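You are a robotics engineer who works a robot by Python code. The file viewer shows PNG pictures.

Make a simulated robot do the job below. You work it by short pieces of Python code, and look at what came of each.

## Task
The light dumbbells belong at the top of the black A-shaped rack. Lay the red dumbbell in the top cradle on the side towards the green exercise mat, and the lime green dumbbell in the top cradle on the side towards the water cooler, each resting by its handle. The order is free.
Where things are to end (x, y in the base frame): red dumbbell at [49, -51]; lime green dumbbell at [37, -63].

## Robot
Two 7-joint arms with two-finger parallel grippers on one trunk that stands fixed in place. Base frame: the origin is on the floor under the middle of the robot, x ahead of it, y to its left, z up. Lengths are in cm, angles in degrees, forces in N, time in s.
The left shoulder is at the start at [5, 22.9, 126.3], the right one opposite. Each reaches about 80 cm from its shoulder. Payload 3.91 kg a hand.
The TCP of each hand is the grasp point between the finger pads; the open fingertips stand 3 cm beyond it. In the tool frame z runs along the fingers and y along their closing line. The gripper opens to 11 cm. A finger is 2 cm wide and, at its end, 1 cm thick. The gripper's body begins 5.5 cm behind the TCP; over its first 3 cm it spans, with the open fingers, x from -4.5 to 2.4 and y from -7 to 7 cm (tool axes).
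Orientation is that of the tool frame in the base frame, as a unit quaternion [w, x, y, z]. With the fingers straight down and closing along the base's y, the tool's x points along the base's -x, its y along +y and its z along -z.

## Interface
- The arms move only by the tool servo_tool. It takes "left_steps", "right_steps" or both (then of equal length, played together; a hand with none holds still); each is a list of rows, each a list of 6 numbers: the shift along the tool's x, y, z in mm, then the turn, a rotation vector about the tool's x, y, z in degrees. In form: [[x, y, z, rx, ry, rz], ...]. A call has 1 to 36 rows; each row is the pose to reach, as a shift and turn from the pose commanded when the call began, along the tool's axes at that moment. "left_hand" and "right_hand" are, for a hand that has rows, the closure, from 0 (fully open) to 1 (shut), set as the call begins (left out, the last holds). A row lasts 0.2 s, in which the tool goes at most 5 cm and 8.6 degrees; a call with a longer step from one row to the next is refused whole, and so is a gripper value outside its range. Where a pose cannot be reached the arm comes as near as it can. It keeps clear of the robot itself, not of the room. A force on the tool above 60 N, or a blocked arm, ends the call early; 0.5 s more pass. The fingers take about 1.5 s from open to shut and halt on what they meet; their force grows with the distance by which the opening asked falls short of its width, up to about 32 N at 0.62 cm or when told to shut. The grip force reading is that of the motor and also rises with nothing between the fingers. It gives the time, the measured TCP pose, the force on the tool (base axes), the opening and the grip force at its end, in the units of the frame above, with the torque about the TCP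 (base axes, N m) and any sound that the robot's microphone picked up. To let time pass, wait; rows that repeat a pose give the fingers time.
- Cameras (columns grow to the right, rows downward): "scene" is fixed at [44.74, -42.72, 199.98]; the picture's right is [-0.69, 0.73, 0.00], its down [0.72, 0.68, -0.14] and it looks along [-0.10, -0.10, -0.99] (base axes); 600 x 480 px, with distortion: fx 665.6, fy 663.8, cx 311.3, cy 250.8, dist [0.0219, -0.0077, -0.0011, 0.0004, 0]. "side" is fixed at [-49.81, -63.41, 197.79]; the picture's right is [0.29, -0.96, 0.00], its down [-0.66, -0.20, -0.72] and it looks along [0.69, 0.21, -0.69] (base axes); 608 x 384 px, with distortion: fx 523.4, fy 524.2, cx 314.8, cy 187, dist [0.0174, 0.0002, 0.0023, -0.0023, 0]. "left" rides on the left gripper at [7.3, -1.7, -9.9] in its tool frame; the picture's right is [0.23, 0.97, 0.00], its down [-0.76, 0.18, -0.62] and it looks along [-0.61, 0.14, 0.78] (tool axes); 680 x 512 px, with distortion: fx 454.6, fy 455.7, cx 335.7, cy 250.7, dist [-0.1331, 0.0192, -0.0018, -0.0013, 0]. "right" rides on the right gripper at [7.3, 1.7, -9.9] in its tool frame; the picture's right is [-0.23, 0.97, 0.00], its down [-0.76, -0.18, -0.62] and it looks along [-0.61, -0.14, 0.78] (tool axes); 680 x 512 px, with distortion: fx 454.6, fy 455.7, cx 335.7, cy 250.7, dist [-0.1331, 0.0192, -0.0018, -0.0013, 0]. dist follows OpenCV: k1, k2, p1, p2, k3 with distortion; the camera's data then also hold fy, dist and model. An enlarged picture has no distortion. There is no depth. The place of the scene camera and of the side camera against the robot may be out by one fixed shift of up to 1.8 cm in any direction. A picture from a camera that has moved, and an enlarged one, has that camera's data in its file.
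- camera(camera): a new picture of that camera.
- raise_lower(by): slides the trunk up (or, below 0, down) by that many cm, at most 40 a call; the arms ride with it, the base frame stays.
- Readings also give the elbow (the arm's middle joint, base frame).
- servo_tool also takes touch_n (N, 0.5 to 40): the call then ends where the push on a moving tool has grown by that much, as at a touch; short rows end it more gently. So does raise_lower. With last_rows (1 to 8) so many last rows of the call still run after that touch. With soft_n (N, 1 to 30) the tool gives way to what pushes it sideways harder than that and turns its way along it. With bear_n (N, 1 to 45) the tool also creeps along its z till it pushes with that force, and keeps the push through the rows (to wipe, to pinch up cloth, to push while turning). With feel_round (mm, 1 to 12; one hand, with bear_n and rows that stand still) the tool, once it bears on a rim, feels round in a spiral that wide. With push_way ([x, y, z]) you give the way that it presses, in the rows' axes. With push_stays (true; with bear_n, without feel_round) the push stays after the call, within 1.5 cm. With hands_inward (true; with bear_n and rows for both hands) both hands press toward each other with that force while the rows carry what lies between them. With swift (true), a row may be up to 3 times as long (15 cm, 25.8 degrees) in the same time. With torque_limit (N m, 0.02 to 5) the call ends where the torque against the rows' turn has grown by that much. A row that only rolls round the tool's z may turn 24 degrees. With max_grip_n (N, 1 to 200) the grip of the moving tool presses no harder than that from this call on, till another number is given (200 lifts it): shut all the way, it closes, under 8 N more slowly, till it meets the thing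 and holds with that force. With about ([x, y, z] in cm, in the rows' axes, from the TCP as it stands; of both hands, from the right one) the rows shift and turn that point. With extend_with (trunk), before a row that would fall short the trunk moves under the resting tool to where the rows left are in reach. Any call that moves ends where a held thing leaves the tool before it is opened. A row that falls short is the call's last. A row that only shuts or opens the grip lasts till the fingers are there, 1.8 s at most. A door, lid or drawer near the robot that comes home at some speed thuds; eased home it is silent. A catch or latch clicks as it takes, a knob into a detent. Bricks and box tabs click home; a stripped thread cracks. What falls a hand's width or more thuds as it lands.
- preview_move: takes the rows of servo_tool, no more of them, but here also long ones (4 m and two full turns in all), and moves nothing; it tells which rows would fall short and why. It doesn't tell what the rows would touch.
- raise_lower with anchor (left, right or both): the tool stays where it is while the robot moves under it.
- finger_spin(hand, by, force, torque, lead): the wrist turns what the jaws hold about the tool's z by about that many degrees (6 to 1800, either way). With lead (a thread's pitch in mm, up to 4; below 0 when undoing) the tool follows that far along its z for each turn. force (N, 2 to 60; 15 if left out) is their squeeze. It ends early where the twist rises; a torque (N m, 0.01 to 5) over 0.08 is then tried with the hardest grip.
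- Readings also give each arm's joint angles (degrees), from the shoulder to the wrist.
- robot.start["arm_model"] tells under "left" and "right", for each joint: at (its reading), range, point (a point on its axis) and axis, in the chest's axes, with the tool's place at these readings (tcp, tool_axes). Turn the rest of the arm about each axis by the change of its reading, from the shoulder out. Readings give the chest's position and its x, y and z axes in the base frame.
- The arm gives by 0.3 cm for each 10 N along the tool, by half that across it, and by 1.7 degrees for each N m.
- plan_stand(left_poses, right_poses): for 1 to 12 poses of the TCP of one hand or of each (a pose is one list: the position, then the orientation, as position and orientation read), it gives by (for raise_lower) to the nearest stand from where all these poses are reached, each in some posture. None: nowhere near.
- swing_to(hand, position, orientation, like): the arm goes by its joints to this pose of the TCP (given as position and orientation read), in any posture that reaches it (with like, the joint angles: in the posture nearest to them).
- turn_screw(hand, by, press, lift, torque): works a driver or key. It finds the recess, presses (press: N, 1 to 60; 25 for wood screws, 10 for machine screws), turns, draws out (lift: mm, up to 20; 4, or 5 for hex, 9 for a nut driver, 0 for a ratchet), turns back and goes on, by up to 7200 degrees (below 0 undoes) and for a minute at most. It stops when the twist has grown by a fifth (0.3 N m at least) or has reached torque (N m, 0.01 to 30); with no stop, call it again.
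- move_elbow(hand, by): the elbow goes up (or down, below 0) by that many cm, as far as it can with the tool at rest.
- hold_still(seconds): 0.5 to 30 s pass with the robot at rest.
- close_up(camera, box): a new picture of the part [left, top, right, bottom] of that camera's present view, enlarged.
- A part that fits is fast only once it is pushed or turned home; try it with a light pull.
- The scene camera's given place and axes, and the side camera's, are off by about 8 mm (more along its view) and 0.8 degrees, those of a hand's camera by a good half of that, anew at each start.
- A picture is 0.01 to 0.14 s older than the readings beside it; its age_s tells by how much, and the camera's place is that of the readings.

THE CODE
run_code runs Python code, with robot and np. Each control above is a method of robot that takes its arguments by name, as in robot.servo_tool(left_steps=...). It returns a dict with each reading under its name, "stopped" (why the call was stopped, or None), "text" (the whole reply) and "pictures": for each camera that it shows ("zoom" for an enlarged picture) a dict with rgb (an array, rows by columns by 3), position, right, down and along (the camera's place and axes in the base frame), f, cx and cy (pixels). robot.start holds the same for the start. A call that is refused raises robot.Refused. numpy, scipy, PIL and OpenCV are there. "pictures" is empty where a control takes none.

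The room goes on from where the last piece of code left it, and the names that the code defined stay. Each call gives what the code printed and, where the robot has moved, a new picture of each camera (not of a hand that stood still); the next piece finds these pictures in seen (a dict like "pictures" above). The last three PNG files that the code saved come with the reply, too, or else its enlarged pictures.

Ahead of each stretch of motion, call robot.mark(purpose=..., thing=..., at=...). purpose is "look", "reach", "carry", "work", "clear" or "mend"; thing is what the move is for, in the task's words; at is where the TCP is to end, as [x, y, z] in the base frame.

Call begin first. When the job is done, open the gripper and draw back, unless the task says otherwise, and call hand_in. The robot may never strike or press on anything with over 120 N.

Request:
begin()

```text
The code runs in /workdir/runs/start0.
time: 0.0
left_position: [35.22, -1.78, 135.41]
left_orientation: [0.0, -0.001, 1.0, 0.0]
left_contact_force: [-0.3, 0.2, -0.4]
left_torque: [-0.02, 0.0, 0.03]
left_grip_width: 11.0
left_finger_force: 0.2
left_joint angles: [131.8, 10.2, -88.5, 83.9, 130.7, -101.9, 78.6]
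left_elbow: [27.96, 26.37, 146.99]
right_position: [32.81, -48.44, 131.29]
right_orientation: [-0.001, 0.0, 1.0, -0.001]
right_contact_force: [0.9, -0.9, 0.3]
right_torque: [-0.01, -0.01, 0.03]
right_grip_width: 11.01
right_finger_force: 0.0
right_joint angles: [110.2, -6.5, 66.1, 93.3, 66.5, 113.2, 83.9]
right_elbow: [33.65, -21.15, 137.61]
trunk travel left (down, up): [-48.3, 2.0]
chest position: [-0.02, -0.1, 126.39]
chest axes: [[1.0, 0.0002, 0.0], [-0.0002, 1.0, 0.0], [0.0, 0.0, 1.0]]
at 0 s; pictures: scene, right, left, side
```

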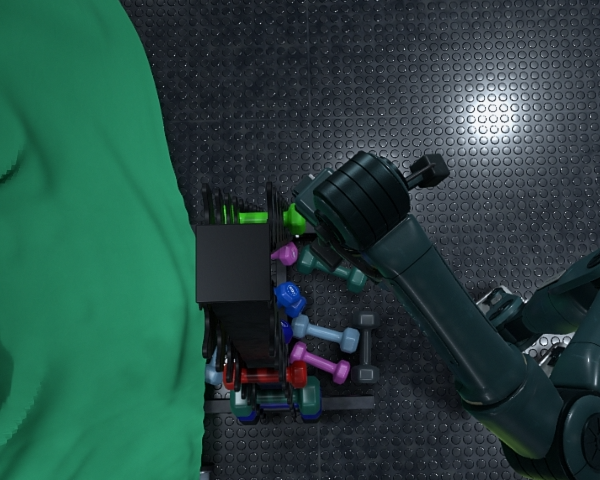

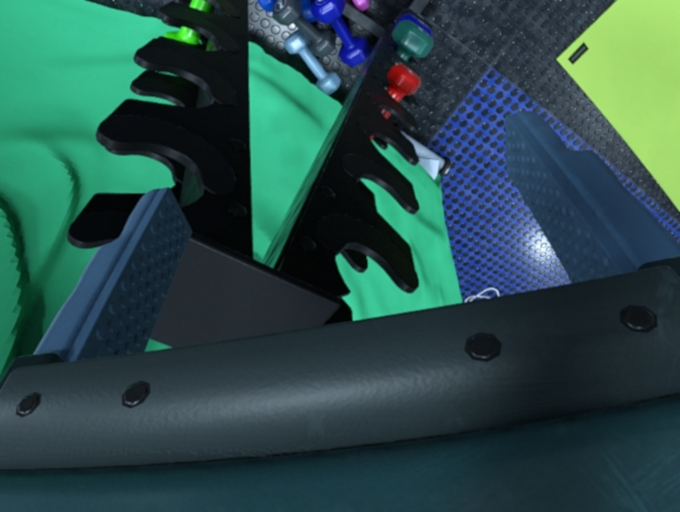

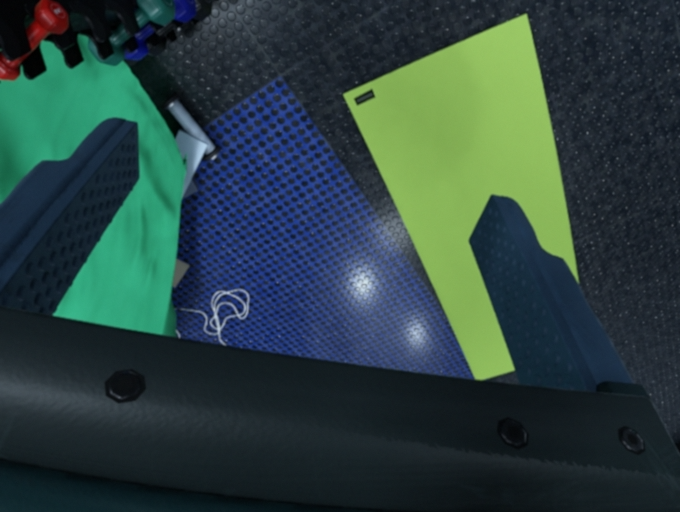

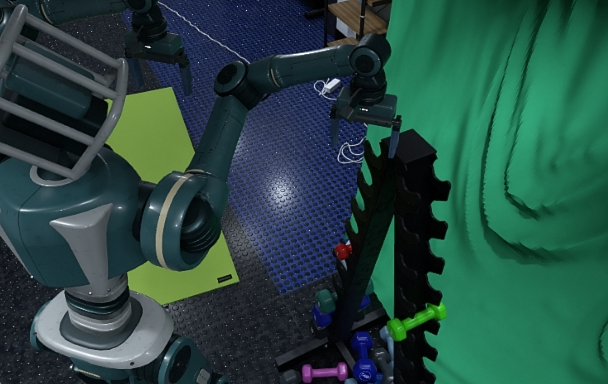

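```python
print(robot.start.keys())
print(robot.start['arm_model'])
for k,v in robot.start['pictures'].items():
    print(k,{a:b for a,b in v.items() if a!='rgb'})
r=robot.close_up(camera='scene',box=[170,160,400,440])
r=robot.close_up(camera='side',box=[290,100,480,384])
r=robot.close_up(camera='right',box=[40,0,460,360])
```

```text
dict_keys(['stopped', 'text', 'time', 'left_position', 'left_orientation', 'left_contact_force', 'left_torque', 'left_grip_width', 'left_finger_force', 'left_joint angles', 'left_elbow', 'right_position', 'right_orientation', 'right_contact_force', 'right_torque', 'right_grip_width', 'right_finger_force', 'right_joint angles', 'right_elbow', 'trunk travel left (down, up)', 'chest position', 'chest axes', 'pictures', 'arm_model'])
{'left': {'at': [131.81, 10.24, -88.54, 83.86, 130.67, -101.92, 78.62], 'range': [[-66.0, 170.0], [-23.0, 147.0], [-147.0, 147.0], [2.0, 144.0], [-164.0, 164.0], [-115.0, 115.0], [-172.0, 172.0]], 'point': [[5.0, 16.46, 0.0], [5.0, 22.9, 0.0], [11.82, 24.55, 6.1], [27.97, 26.44, 20.61], [31.26, 17.8, 23.87], [35.2, -1.77, 28.09], [35.2, -1.77, 22.59]], 'axis': [[0.0, -1.0, 0.0], [-0.6667, 0.0, 0.7454], [-0.7335, -0.1777, -0.656], [0.6698, -0.0251, -0.7421], [-0.1932, 0.9591, -0.2068], [-0.9803, -0.1975, 0.0], [0.0, 0.0002, 1.0]], 'slides': [False, False, False, False, False, False, False], 'tcp': [35.2, -1.77, 9.09], 'tool_axes': [[-1.0, -0.0002, 0.0], [-0.0002, 1.0, -0.0002], [0.0, -0.0002, -1.0]]}, 'right': {'at': [110.24, -6.52, 66.11, 93.35, 66.45, 113.17, 83.91], 'range': [[-66.0, 170.0], [-23.0, 147.0], [-147.0, 147.0], [2.0, 144.0], [-164.0, 164.0], [-115.0, 115.0], [-172.0, 172.0]], 'point': [[5.0, -16.46, 0.0], [5.0, -22.9, 0.0], [13.67, -21.84, 3.2], [33.81, -21.2, 11.49], [34.74, -29.84, 16.02], [32.76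, -48.48, 24.08], [32.76, -48.49, 18.58]], 'axis': [[0.0, -1.0, 0.0], [0.346, 0.0, -0.9382], [0.9322, 0.1136, 0.3438], [0.3595, -0.4023, -0.8419], [-0.097, -0.9135, 0.3951], [0.9944, -0.1054, 0.0005], [0.0003, -0.0017, -1.0]], 'slides': [False, False, False, False, False, False, False], 'tcp': [32.76, -48.51, 5.08], 'tool_axes': [[-1.0, -0.0007, -0.0003], [-0.0007, 1.0, -0.0017], [0.0003, -0.0017, -1.0]]}}
scene {'position': array([ 44.74, -42.72, 199.98]), 'right': array([-0.6886,  0.7251,  0.    ]), 'down': array([ 0.7175,  0.6814, -0.1447]), 'along': array([-0.1049, -0.0997, -0.9895]), 'f': 665.6, 'cx': 311.3, 'cy': 250.8, 'fy': 663.8, 'dist': array([ 0.0219, -0.0077, -0.0011,  0.0004,  0.    ]), 'model': 'radial', 'age_s': 0.086}
right {'position': array([ 25.42, -46.66, 141.39]), 'right': array([ 0.2249,  0.9743, -0.0025]), 'down': array([ 0.7629, -0.1745,  0.6227]), 'along': array([ 0.6063, -0.1419, -0.7825]), 'f': 454.6, 'cx': 335.7, 'cy': 250.7, 'fy': 455.7, 'dist': array([-0.1331,  0.0192, -0.0018, -0.0013,  0.    ]), 'model': 'radial', 'age_s': 0.017}
left {'position': array([ 27.95,  -3.36, 145.34]), 'right': array([-2.278e-01,  9.737e-01, -9.000e-04]), 'down': array([0.7614, 0.1787, 0.6231]), 'along': array([ 0.6069,  0.1412, -0.7822]), 'f': 454.6, 'cx': 335.7, 'cy': 250.7, 'fy': 455.7, 'dist': array([-0.1331,  0.0192, -0.0018, -0.0013,  0.    ]), 'model': 'radial', 'age_s': 0.032}
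side {'position': array([-49.81, -63.41, 197.79]), 'right': array([ 0.2905, -0.9569,  0.    ]), 'down': array([-0.6622, -0.201 , -0.7219]), 'along': array([ 0.6908,  0.2097, -0.692 ]), 'f': 523.4, 'cx': 314.8, 'cy': 187.0, 'fy': 524.2, 'dist': array([ 0.0174,  0.0002,  0.0023, -0.0023,  0.    ]), 'model': 'radial', 'age_s': 0.07}
at 0 s; pictures: 002_zoom.png, 003_zoom.png, 004_zoom.png
```

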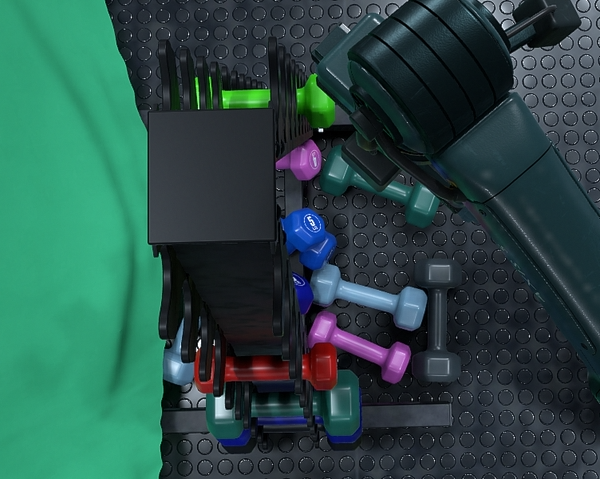

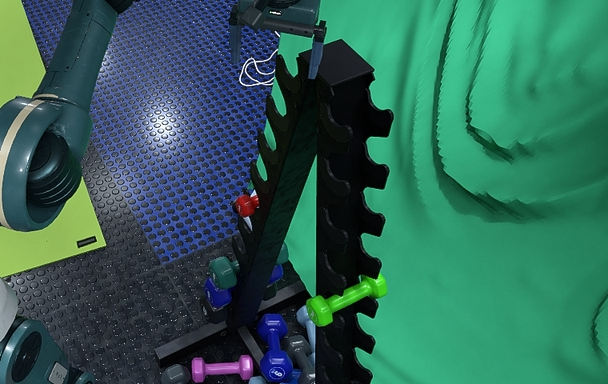

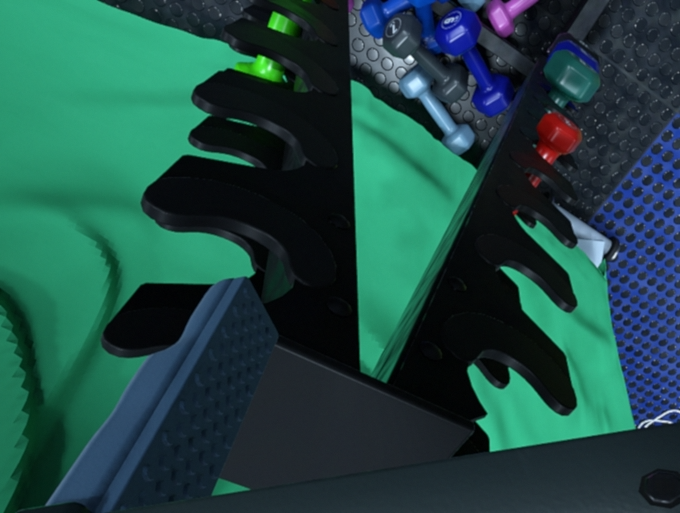

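```python
from PIL import Image, ImageDraw
import cv2
from scipy.spatial.transform import Rotation as R
Z={}
def bright(rgb,g=0.5):
    return (255*(rgb/255.0)**g).astype(np.uint8)
def zoom(name,cam,box,g=0.55,scale=1.6,save=True):
    r=robot.close_up(camera=cam,box=box)
    p=r['pictures']['zoom']; Z[name]=p
    im=Image.fromarray(bright(p['rgb'],g))
    if scale!=1: im=im.resize((int(im.width*scale),int(im.height*scale)),Image.LANCZOS)
    p['scale']=scale
    if save: im.save(name+'.png')
    print(name,p['rgb'].shape,{a:b for a,b in p.items() if a!='rgb'})
    return p
zoom('s_red','scene',[190,320,330,432],scale=2)
zoom('s_lime','scene',[185,160,325,272],scale=2)
zoom('d_top','side',[340,115,480,203],scale=2)
```

```text
s_red (479, 600, 3) {'position': array([ 44.74, -42.72, 199.98]), 'right': array([-0.6886,  0.7251,  0.    ]), 'down': array([ 0.7175,  0.6814, -0.1447]), 'along': array([-0.1049, -0.0997, -0.9895]), 'f': 2839.9, 'cx': 518.7, 'cy': -296.1, 'age_s': 0.086, 'scale': 2}
s_lime (479, 600, 3) {'position': array([ 44.74, -42.72, 199.98]), 'right': array([-0.6886,  0.7251,  0.    ]), 'down': array([ 0.7175,  0.6814, -0.1447]), 'along': array([-0.1049, -0.0997, -0.9895]), 'f': 2839.9, 'cx': 540.0, 'cy': 388.0, 'age_s': 0.086, 'scale': 2}
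d_top (384, 608, 3) {'position': array([-49.81, -63.41, 197.79]), 'right': array([ 0.2905, -0.9569,  0.    ]), 'down': array([-0.6622, -0.201 , -0.7219]), 'along': array([ 0.6908,  0.2097, -0.692 ]), 'f': 2270.2, 'cx': -109.3, 'cy': 313.7, 'age_s': 0.07, 'scale': 2}
at 0 s; pictures: s_red.png, s_lime.png, d_top.png
```

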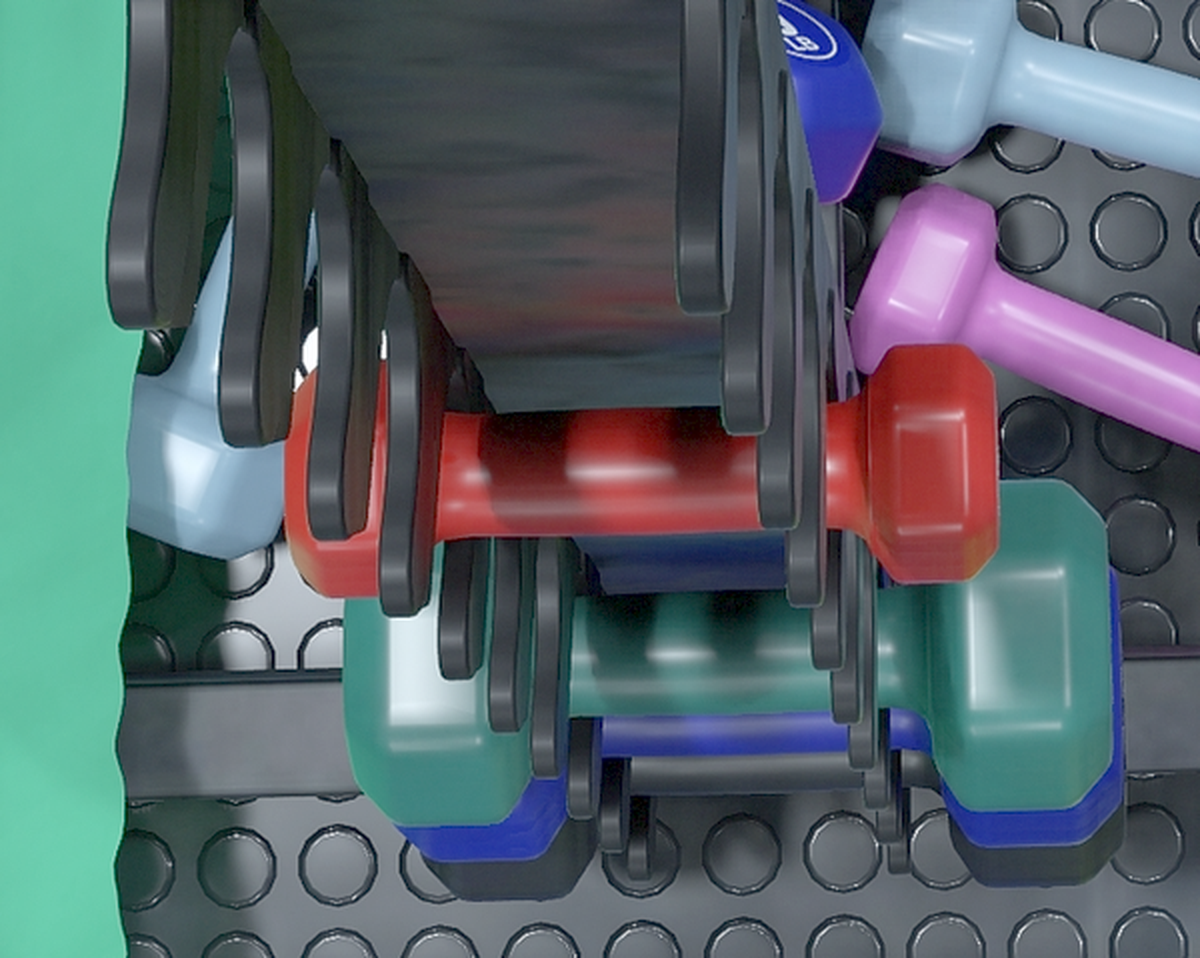

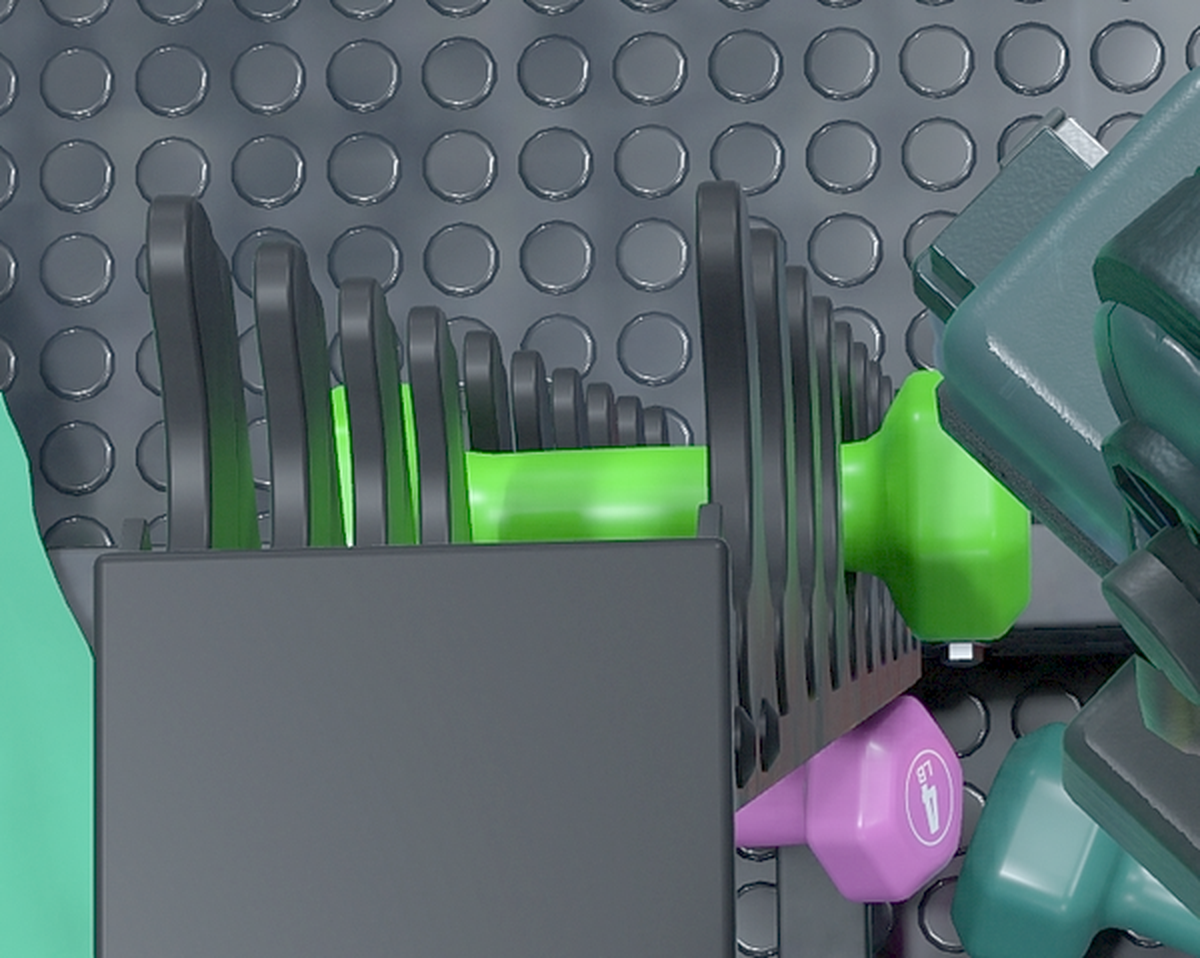

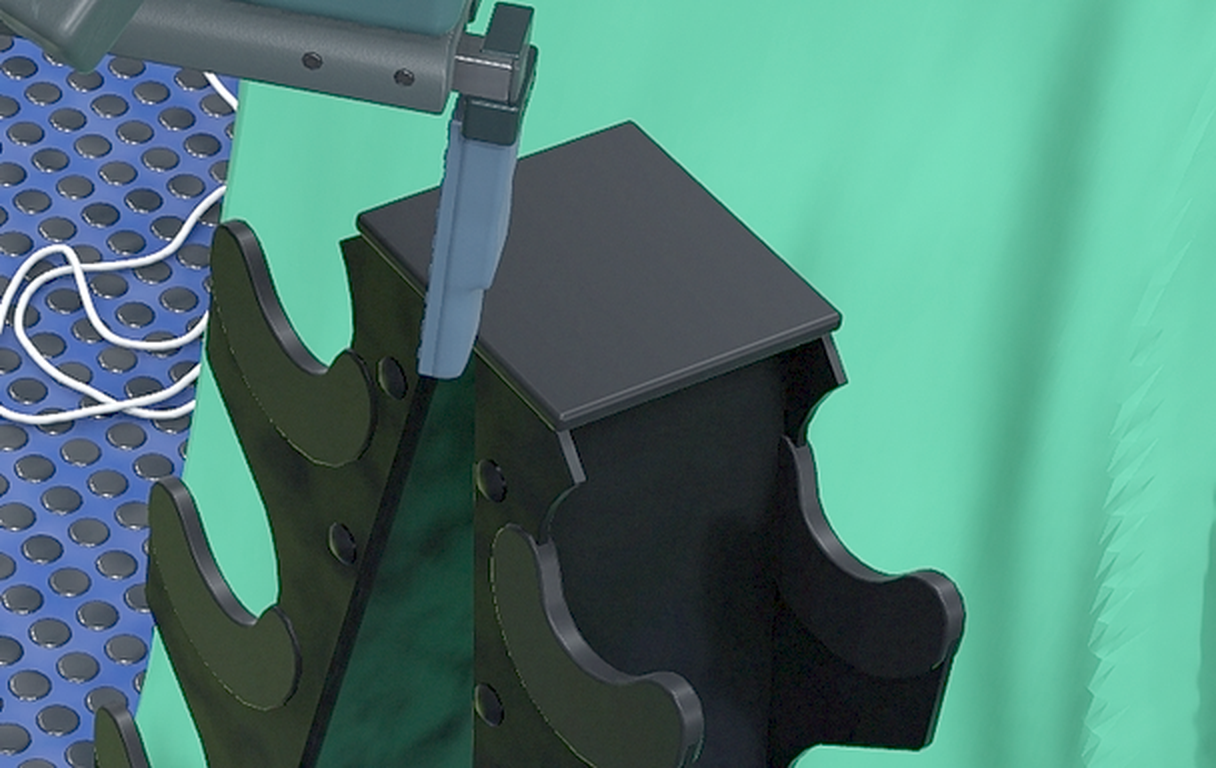

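```python
zoom('s_top','scene',[175,205,315,317],scale=2)
zoom('d_lime','side',[355,275,485,357],scale=2)
zoom('d_red','side',[290,205,420,287],scale=2)
```

```text
s_top (479, 600, 3) {'position': array([ 44.74, -42.72, 199.98]), 'right': array([-0.6886,  0.7251,  0.    ]), 'down': array([ 0.7175,  0.6814, -0.1447]), 'along': array([-0.1049, -0.0997, -0.9895]), 'f': 2837.8, 'cx': 582.4, 'cy': 195.8, 'age_s': 0.086, 'scale': 2}
d_lime (384, 608, 3) {'position': array([-49.81, -63.41, 197.79]), 'right': array([ 0.2905, -0.9569,  0.    ]), 'down': array([-0.6622, -0.201 , -0.7219]), 'along': array([ 0.6908,  0.2097, -0.692 ]), 'f': 2450.7, 'cx': -188.3, 'cy': -409.0, 'age_s': 0.07, 'scale': 2}
d_red (384, 608, 3) {'position': array([-49.81, -63.41, 197.79]), 'right': array([ 0.2905, -0.9569,  0.    ]), 'down': array([-0.6622, -0.201 , -0.7219]), 'along': array([ 0.6908,  0.2097, -0.692 ]), 'f': 2447.6, 'cx': 115.7, 'cy': -83.0, 'age_s': 0.07, 'scale': 2}
at 0 s; pictures: s_top.png, d_lime.png, d_red.png
```

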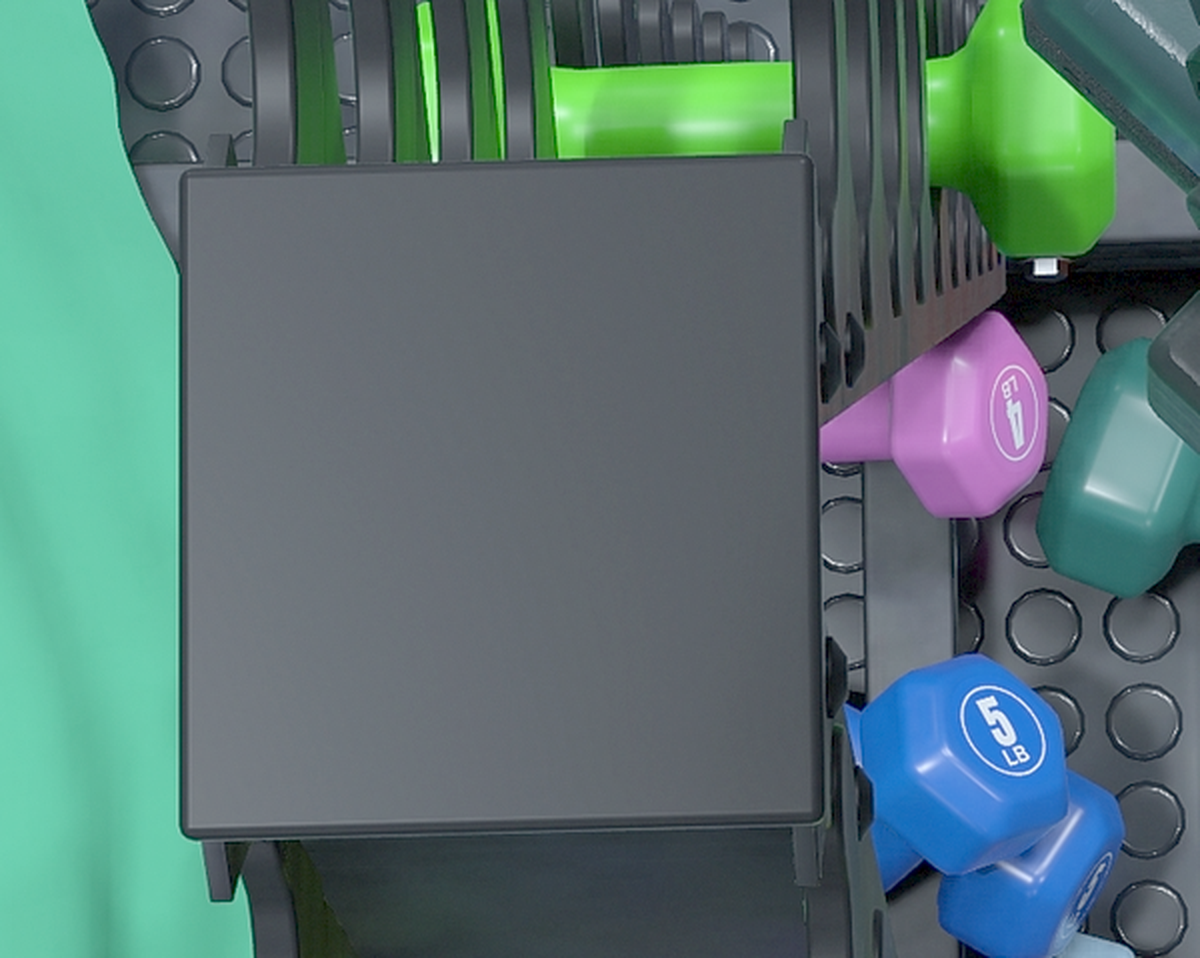

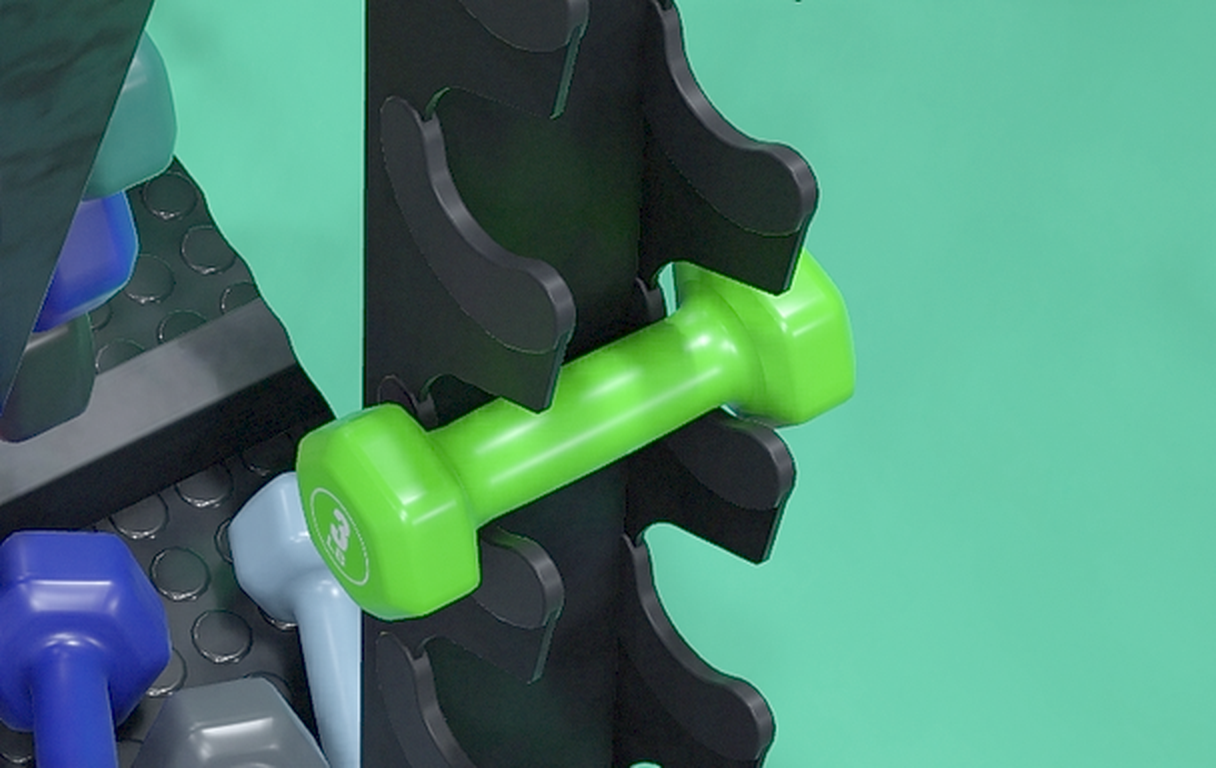

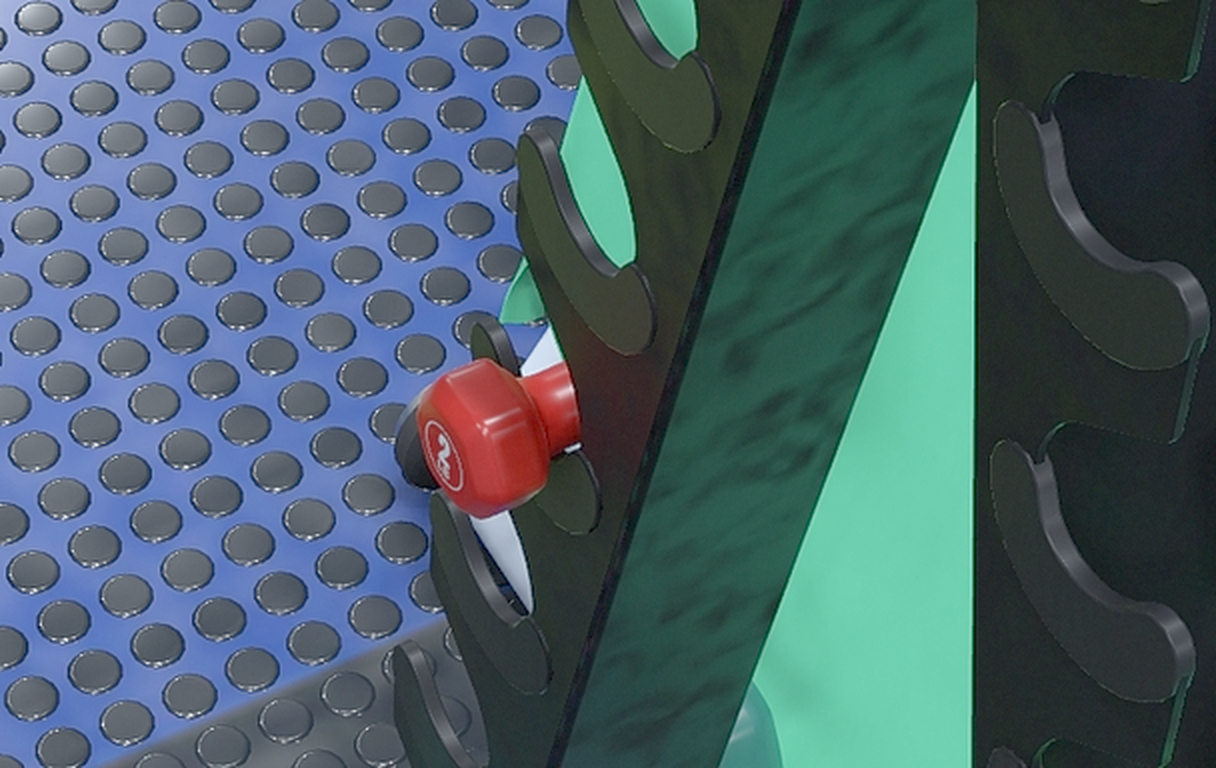

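```python
zoom('r_l','right',[50,0,330,250],scale=1.8,g=0.45)
zoom('r_r','right',[220,50,480,330],scale=1.8,g=0.45)
zoom('l_red','left',[0,0,160,120],scale=1.8,g=0.5)
```

```text
r_l (513, 680, 3) {'position': array([ 25.42, -46.66, 141.39]), 'right': array([ 0.2249,  0.9743, -0.0025]), 'down': array([ 0.7629, -0.1745,  0.6227]), 'along': array([ 0.6063, -0.1419, -0.7825]), 'f': 847.6, 'cx': 639.1, 'cy': 513.8, 'age_s': 0.017, 'scale': 1.8}
r_r (513, 680, 3) {'position': array([ 25.42, -46.66, 141.39]), 'right': array([ 0.2249,  0.9743, -0.0025]), 'down': array([ 0.7629, -0.1745,  0.6227]), 'along': array([ 0.6063, -0.1419, -0.7825]), 'f': 807.2, 'cx': 312.4, 'cy': 369.7, 'age_s': 0.017, 'scale': 1.8}
l_red (513, 680, 3) {'position': array([ 27.95,  -3.36, 145.34]), 'right': array([-2.278e-01,  9.737e-01, -9.000e-04]), 'down': array([0.7614, 0.1787, 0.6231]), 'along': array([ 0.6069,  0.1412, -0.7822]), 'f': 1555.9, 'cx': 1299.0, 'cy': 969.1, 'age_s': 0.032, 'scale': 1.8}
at 0 s; pictures: r_l.png, r_r.png, l_red.png
```

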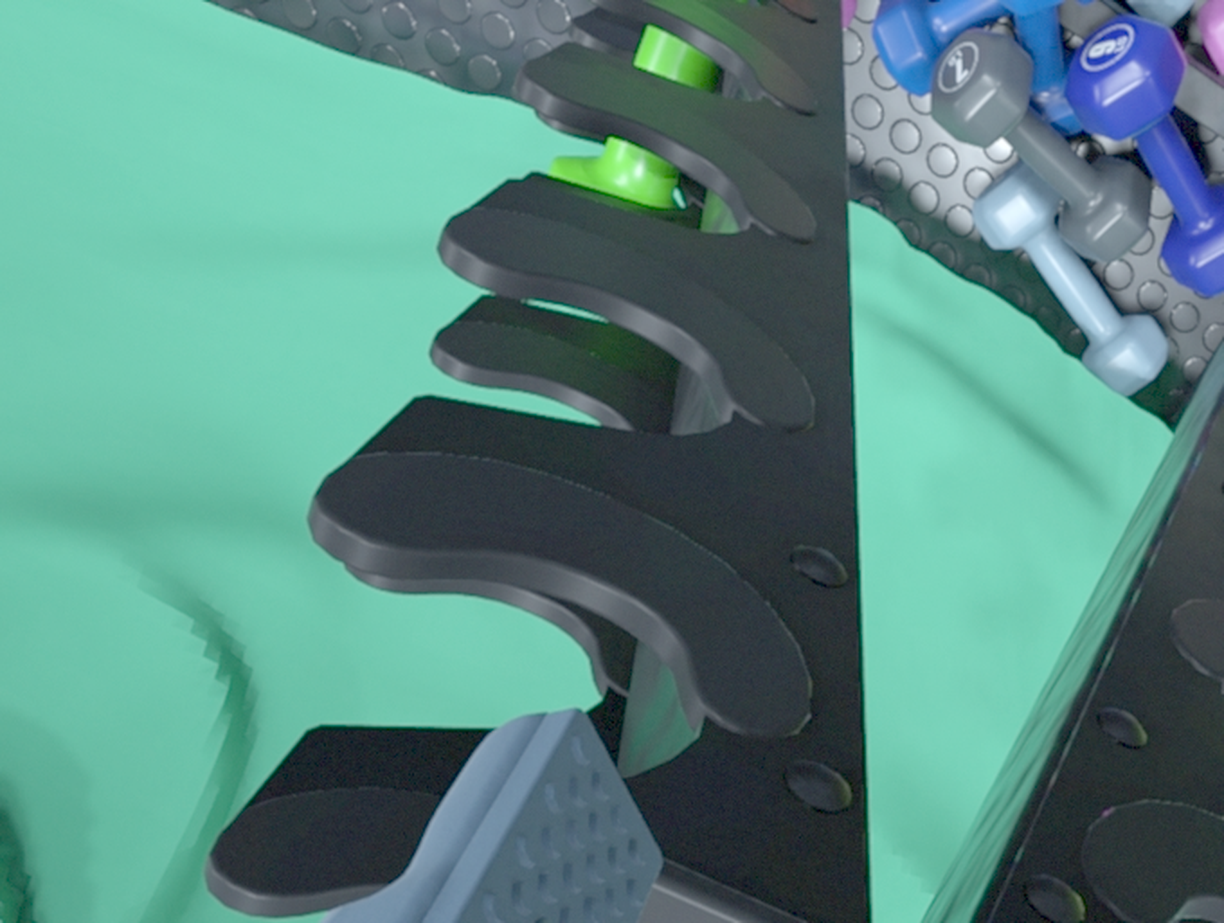

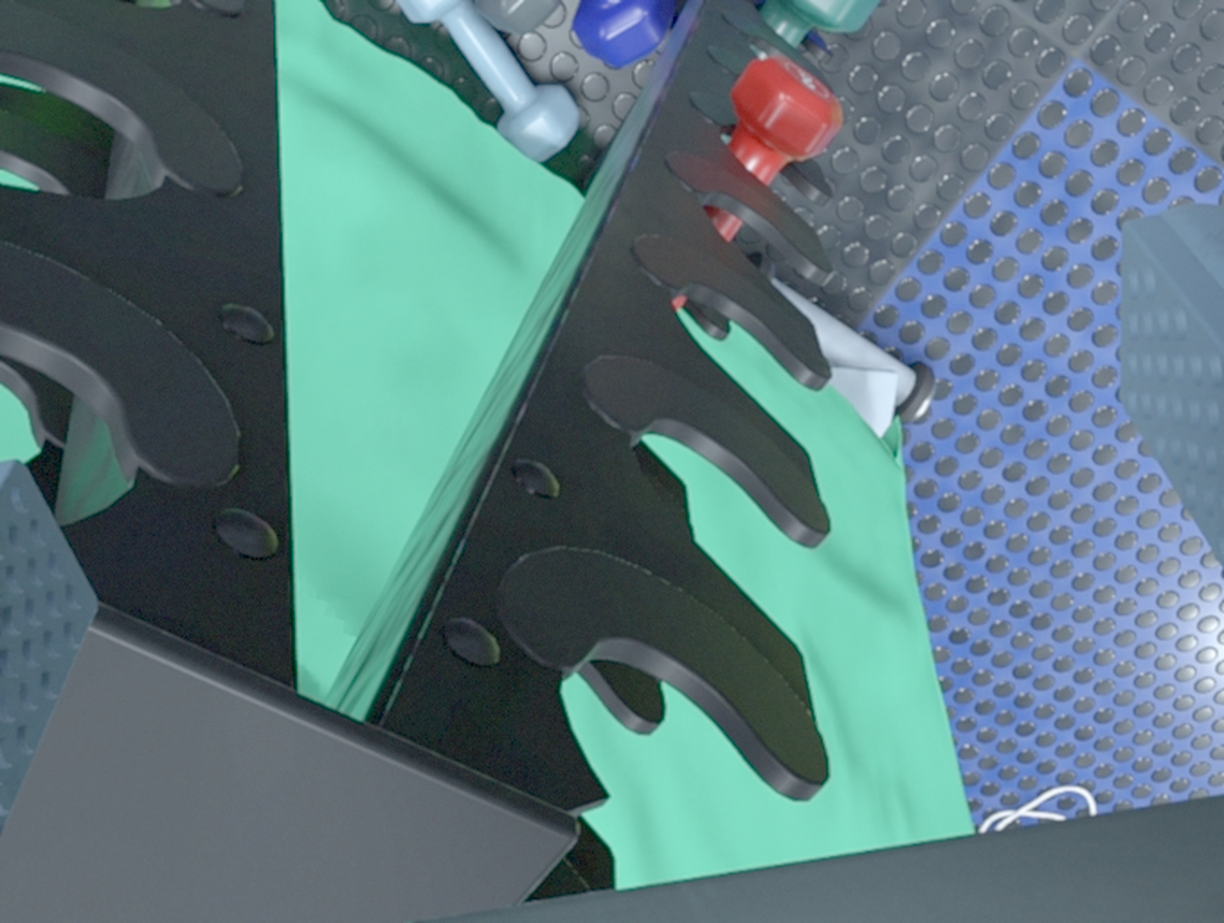

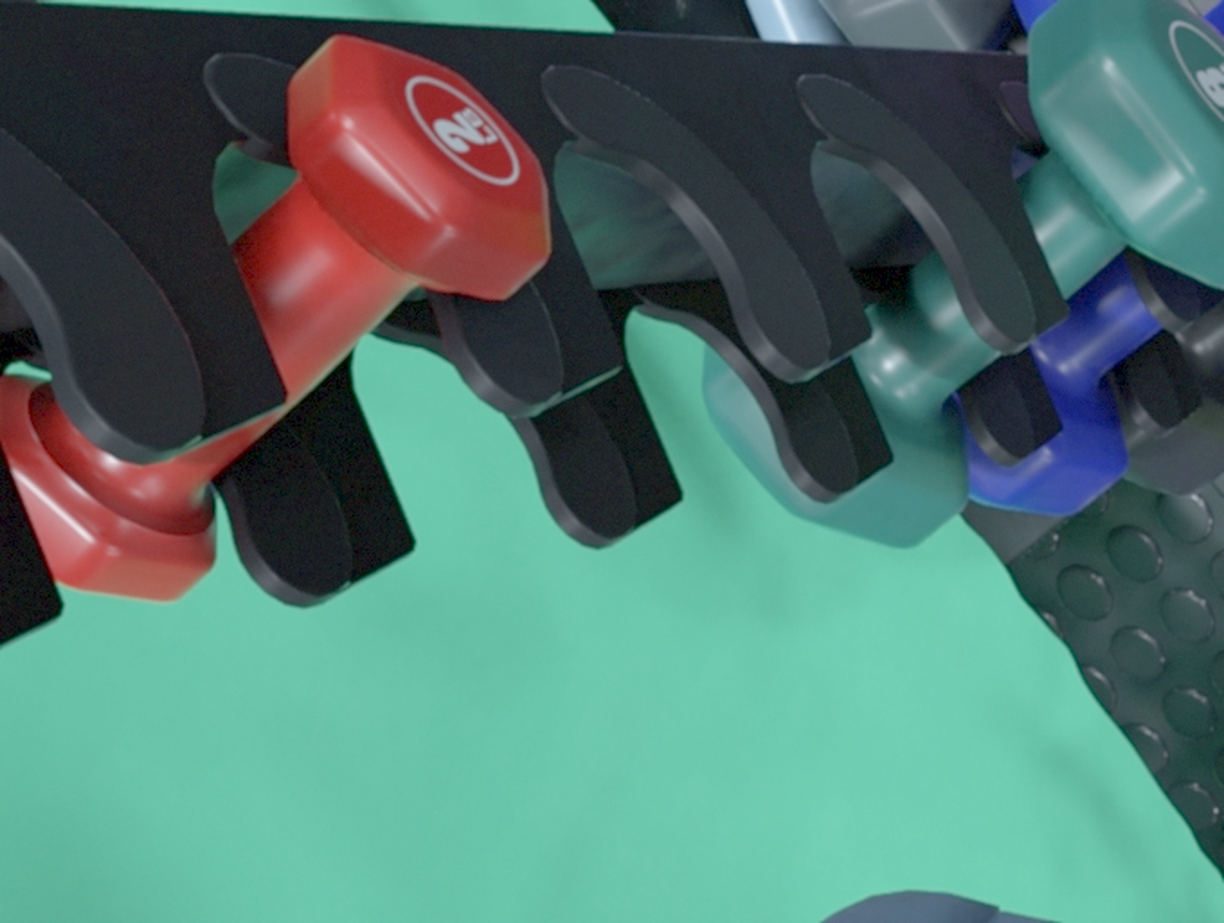

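```python
def ray(p,uv):
    if isinstance(p,str): p=Z[p]
    s=p.get('scale',1)
    u=(uv[0]+0.5)/s-0.5; v=(uv[1]+0.5)/s-0.5
    if 'dist' in p:
        K=np.array([[p['f'],0,p['cx']],[0,p['fy'],p['cy']],[0,0,1]])
        x,y=cv2.undistortPoints(np.array([[[u,v]]],float),K,p['dist'])[0,0]
    else:
        x=(u-p['cx'])/p['f']; y=(v-p['cy'])/p['f']
    d=p['along']+x*p['right']+y*p['down']
    return np.array(p['position'],float),d/np.linalg.norm(d)
def proj(p,X):
    if isinstance(p,str): p=Z[p]
    s=p.get('scale',1)
    d=np.atleast_2d(np.array(X,float))-p['position']
    c=np.stack([d@p['right'],d@p['down'],d@p['along']],1)
    if 'dist' in p:
        K=np.array([[p['f'],0,p['cx']],[0,p['fy'],p['cy']],[0,0,1]])
        uv=cv2.projectPoints(c,np.zeros(3),np.zeros(3),K,p['dist'])[0][:,0]
    else:
        uv=np.stack([p['cx']+p['f']*c[:,0]/c[:,2],p['cy']+p['f']*c[:,1]/c[:,2]],1)
    uv=(uv+0.5)*s-0.5
    return uv if np.ndim(X)>1 else uv[0]
def tri(*obs):
    A=np.zeros((3,3));b=np.zeros(3);rs=[]
    for p,uv in obs:
        o,d=ray(p,uv);M=np.eye(3)-np.outer(d,d);A+=M;b+=M@o;rs.append((o,M))
    X=np.linalg.solve(A,b)
    return X,[round(float(np.linalg.norm(M@(X-o))),2) for o,M in rs]
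np.set_printoptions(precision=2,suppress=True)
pts={
'cap_LN':[('s_top',(808,159)),('d_top',(562,415))],
'cap_RN':[('s_top',(818,822)),('d_top',(359,217)),('r_r',(574,835))],
'cap_RF':[('s_top',(186,832)),('d_top',(631,123))],
'cap_LF':[('s_top',(185,174)),('d_top',(838,314))],
'bLu':[('d_top',(490,481)),('r_r',(246,533)),('s_top',(830,362))],
'bLl':[('d_top',(488,705)),('r_r',(246,323)),('s_top',(853,349))],
'bRu':[('d_top',(391,377)),('r_r',(471,641)),('s_top',(836,678))],
'bRl':[('d_top',(342,543)),('r_r',(535,478)),('s_top',(864,803))],
'red_end':[('d_red',(444,455)),('l_red',(462,130)),('s_red',(997,463)),('r_r',(800,76))],
'lime_end':[('d_lime',(339,536)),('s_lime',(1029,505))],
}
P={}
for k,o in pts.items():
    P[k],e=tri(*o);print(k,P[k],e)
```

```text
cap_LN [ 37.7  -56.75 123.01] [0.47, 0.47]
cap_RN [ 44.07 -50.44 122.75] [0.58, 0.39, 0.4]
cap_RF [ 50.2  -56.45 122.91] [0.49, 0.49]
cap_LF [ 43.77 -62.86 122.89] [0.46, 0.46]
bLu [ 38.92 -55.32 119.07] [0.38, 0.61, 0.68]
bLl [ 37.95 -56.21 112.07] [0.39, 0.69, 0.7]
bRu [ 42.27 -52.03 118.99] [0.42, 0.53, 0.59]
bRl [ 43.14 -51.11 111.95] [0.46, 0.56, 0.58]
red_end [ 47.89 -40.83  74.37] [0.13, 0.66, 1.24, 0.86]
lime_end [ 27.53 -61.06  72.38] [0.31, 0.31]
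at 0 s; pictures: none, as the robot has not moved
```

```python
zoom('d_rg','side',[315,85,425,155],scale=2)
zoom('d_lg','side',[105,30,215,100],scale=2)
zoom('d_top2','side',[345,160,475,242],scale=2)
```

```text
d_rg (384, 608, 3) {'position': array([-49.81, -63.41, 197.79]), 'right': array([ 0.29, -0.96,  0.  ]), 'down': array([-0.66, -0.2 , -0.72]), 'along': array([ 0.69,  0.21, -0.69]), 'f': 2871.1, 'cx': 0.7, 'cy': 559.2, 'age_s': 0.07, 'scale': 2}
d_lg (384, 608, 3) {'position': array([-49.81, -63.41, 197.79]), 'right': array([ 0.29, -0.96,  0.  ]), 'down': array([-0.66, -0.2 , -0.72]), 'along': array([ 0.69,  0.21, -0.69]), 'f': 2874.5, 'cx': 1150.1, 'cy': 859.9, 'age_s': 0.07, 'scale': 2}
d_top2 (384, 608, 3) {'position': array([-49.81, -63.41, 197.79]), 'right': array([ 0.29, -0.96,  0.  ]), 'down': array([-0.66, -0.2 , -0.72]), 'along': array([ 0.69,  0.21, -0.69]), 'f': 2446.0, 'cx': -141.3, 'cy': 126.9, 'age_s': 0.07, 'scale': 2}
at 0 s; pictures: d_rg.png, d_lg.png, d_top2.png
```

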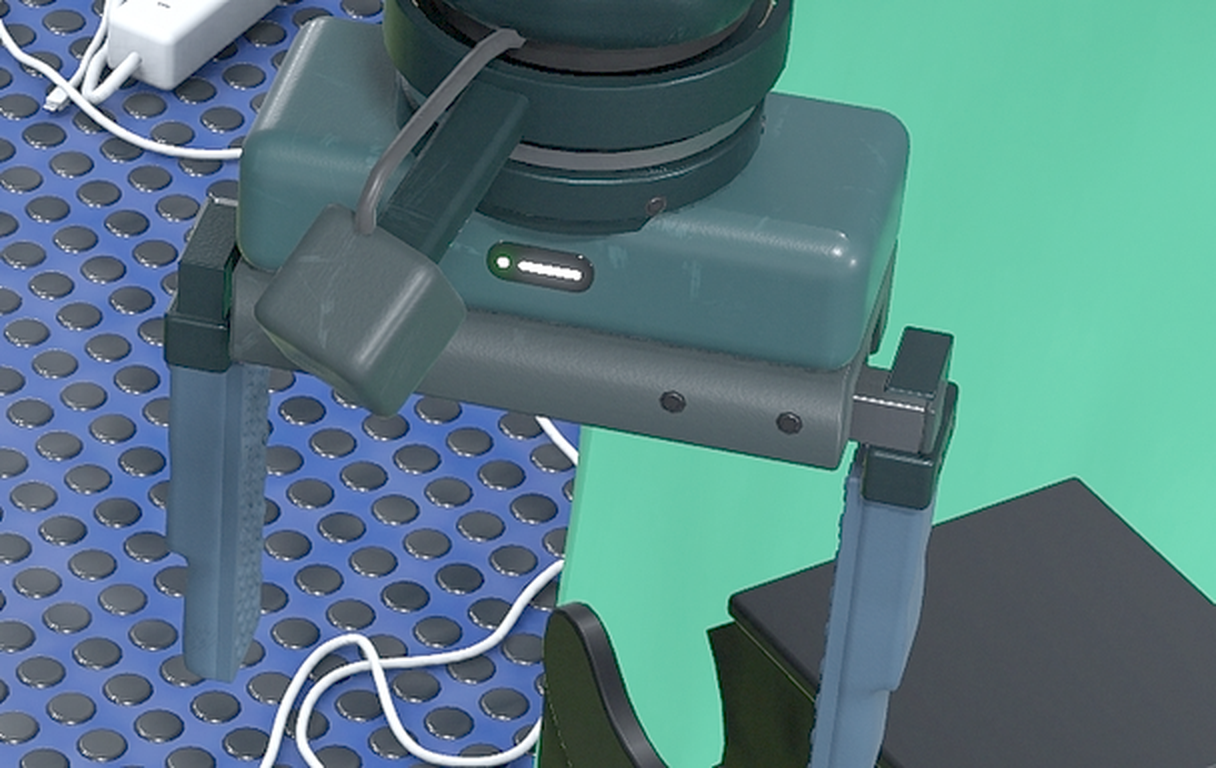

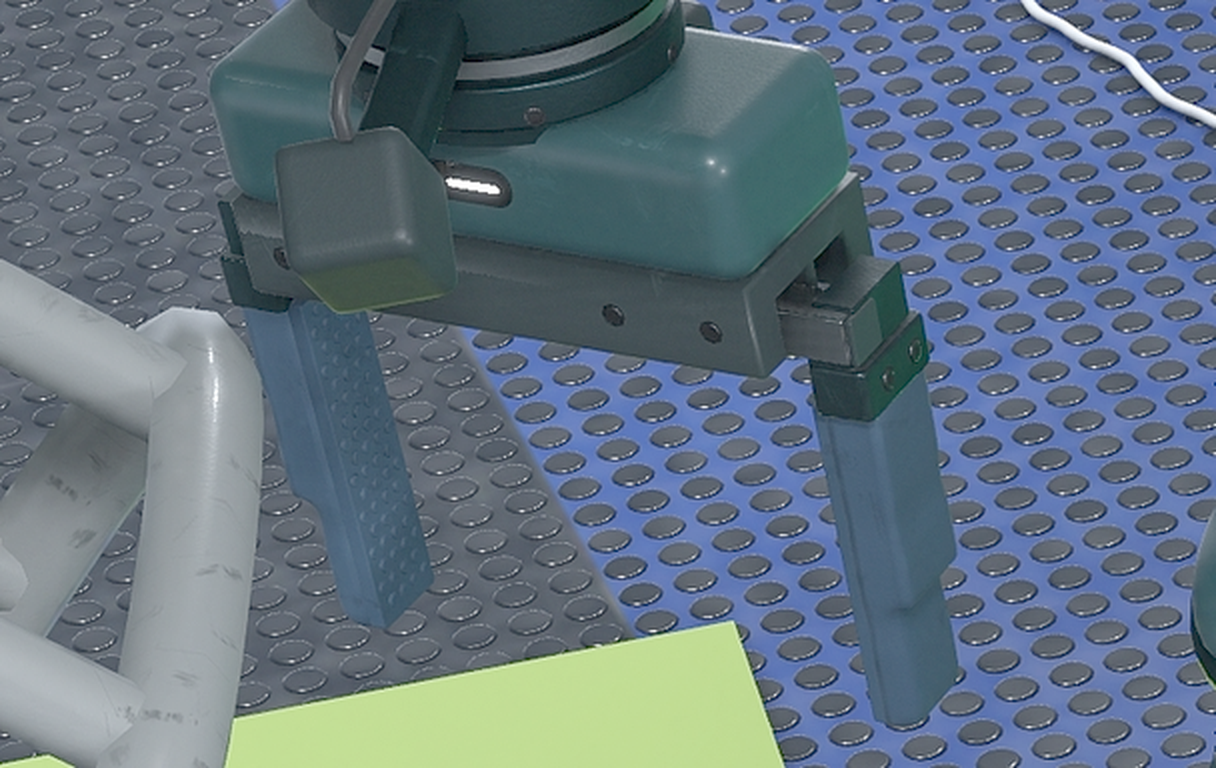

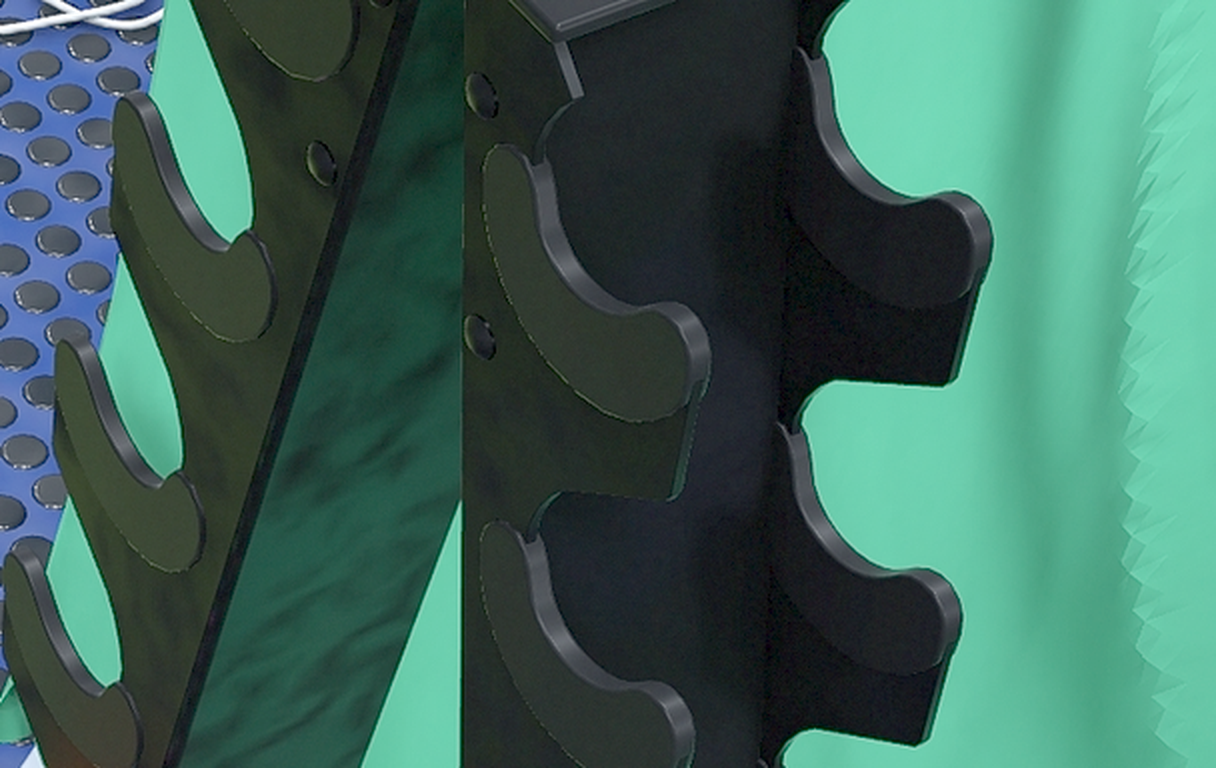

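```python
def full(name,p,g=0.55,scale=2,save=True):
    p=dict(p);p['scale']=scale;Z[name]=p
    im=Image.fromarray(bright(p['rgb'],g)); im=im.resize((int(im.width*scale),int(im.height*scale)),Image.LANCZOS)
    if save: im.save(name+'.png')
full('r0',robot.start['pictures']['right'])
full('l0',robot.start['pictures']['left'])
zoom('s_g','scene',[275,135,455,279],scale=2)
```

```text
s_g (479, 600, 3) {'position': array([ 44.74, -42.72, 199.98]), 'right': array([-0.69,  0.73,  0.  ]), 'down': array([ 0.72,  0.68, -0.14]), 'along': array([-0.1 , -0.1 , -0.99]), 'f': 2208.4, 'cx': 122.0, 'cy': 384.7, 'age_s': 0.086, 'scale': 2}
at 0 s; pictures: r0.png, l0.png, s_g.png
```

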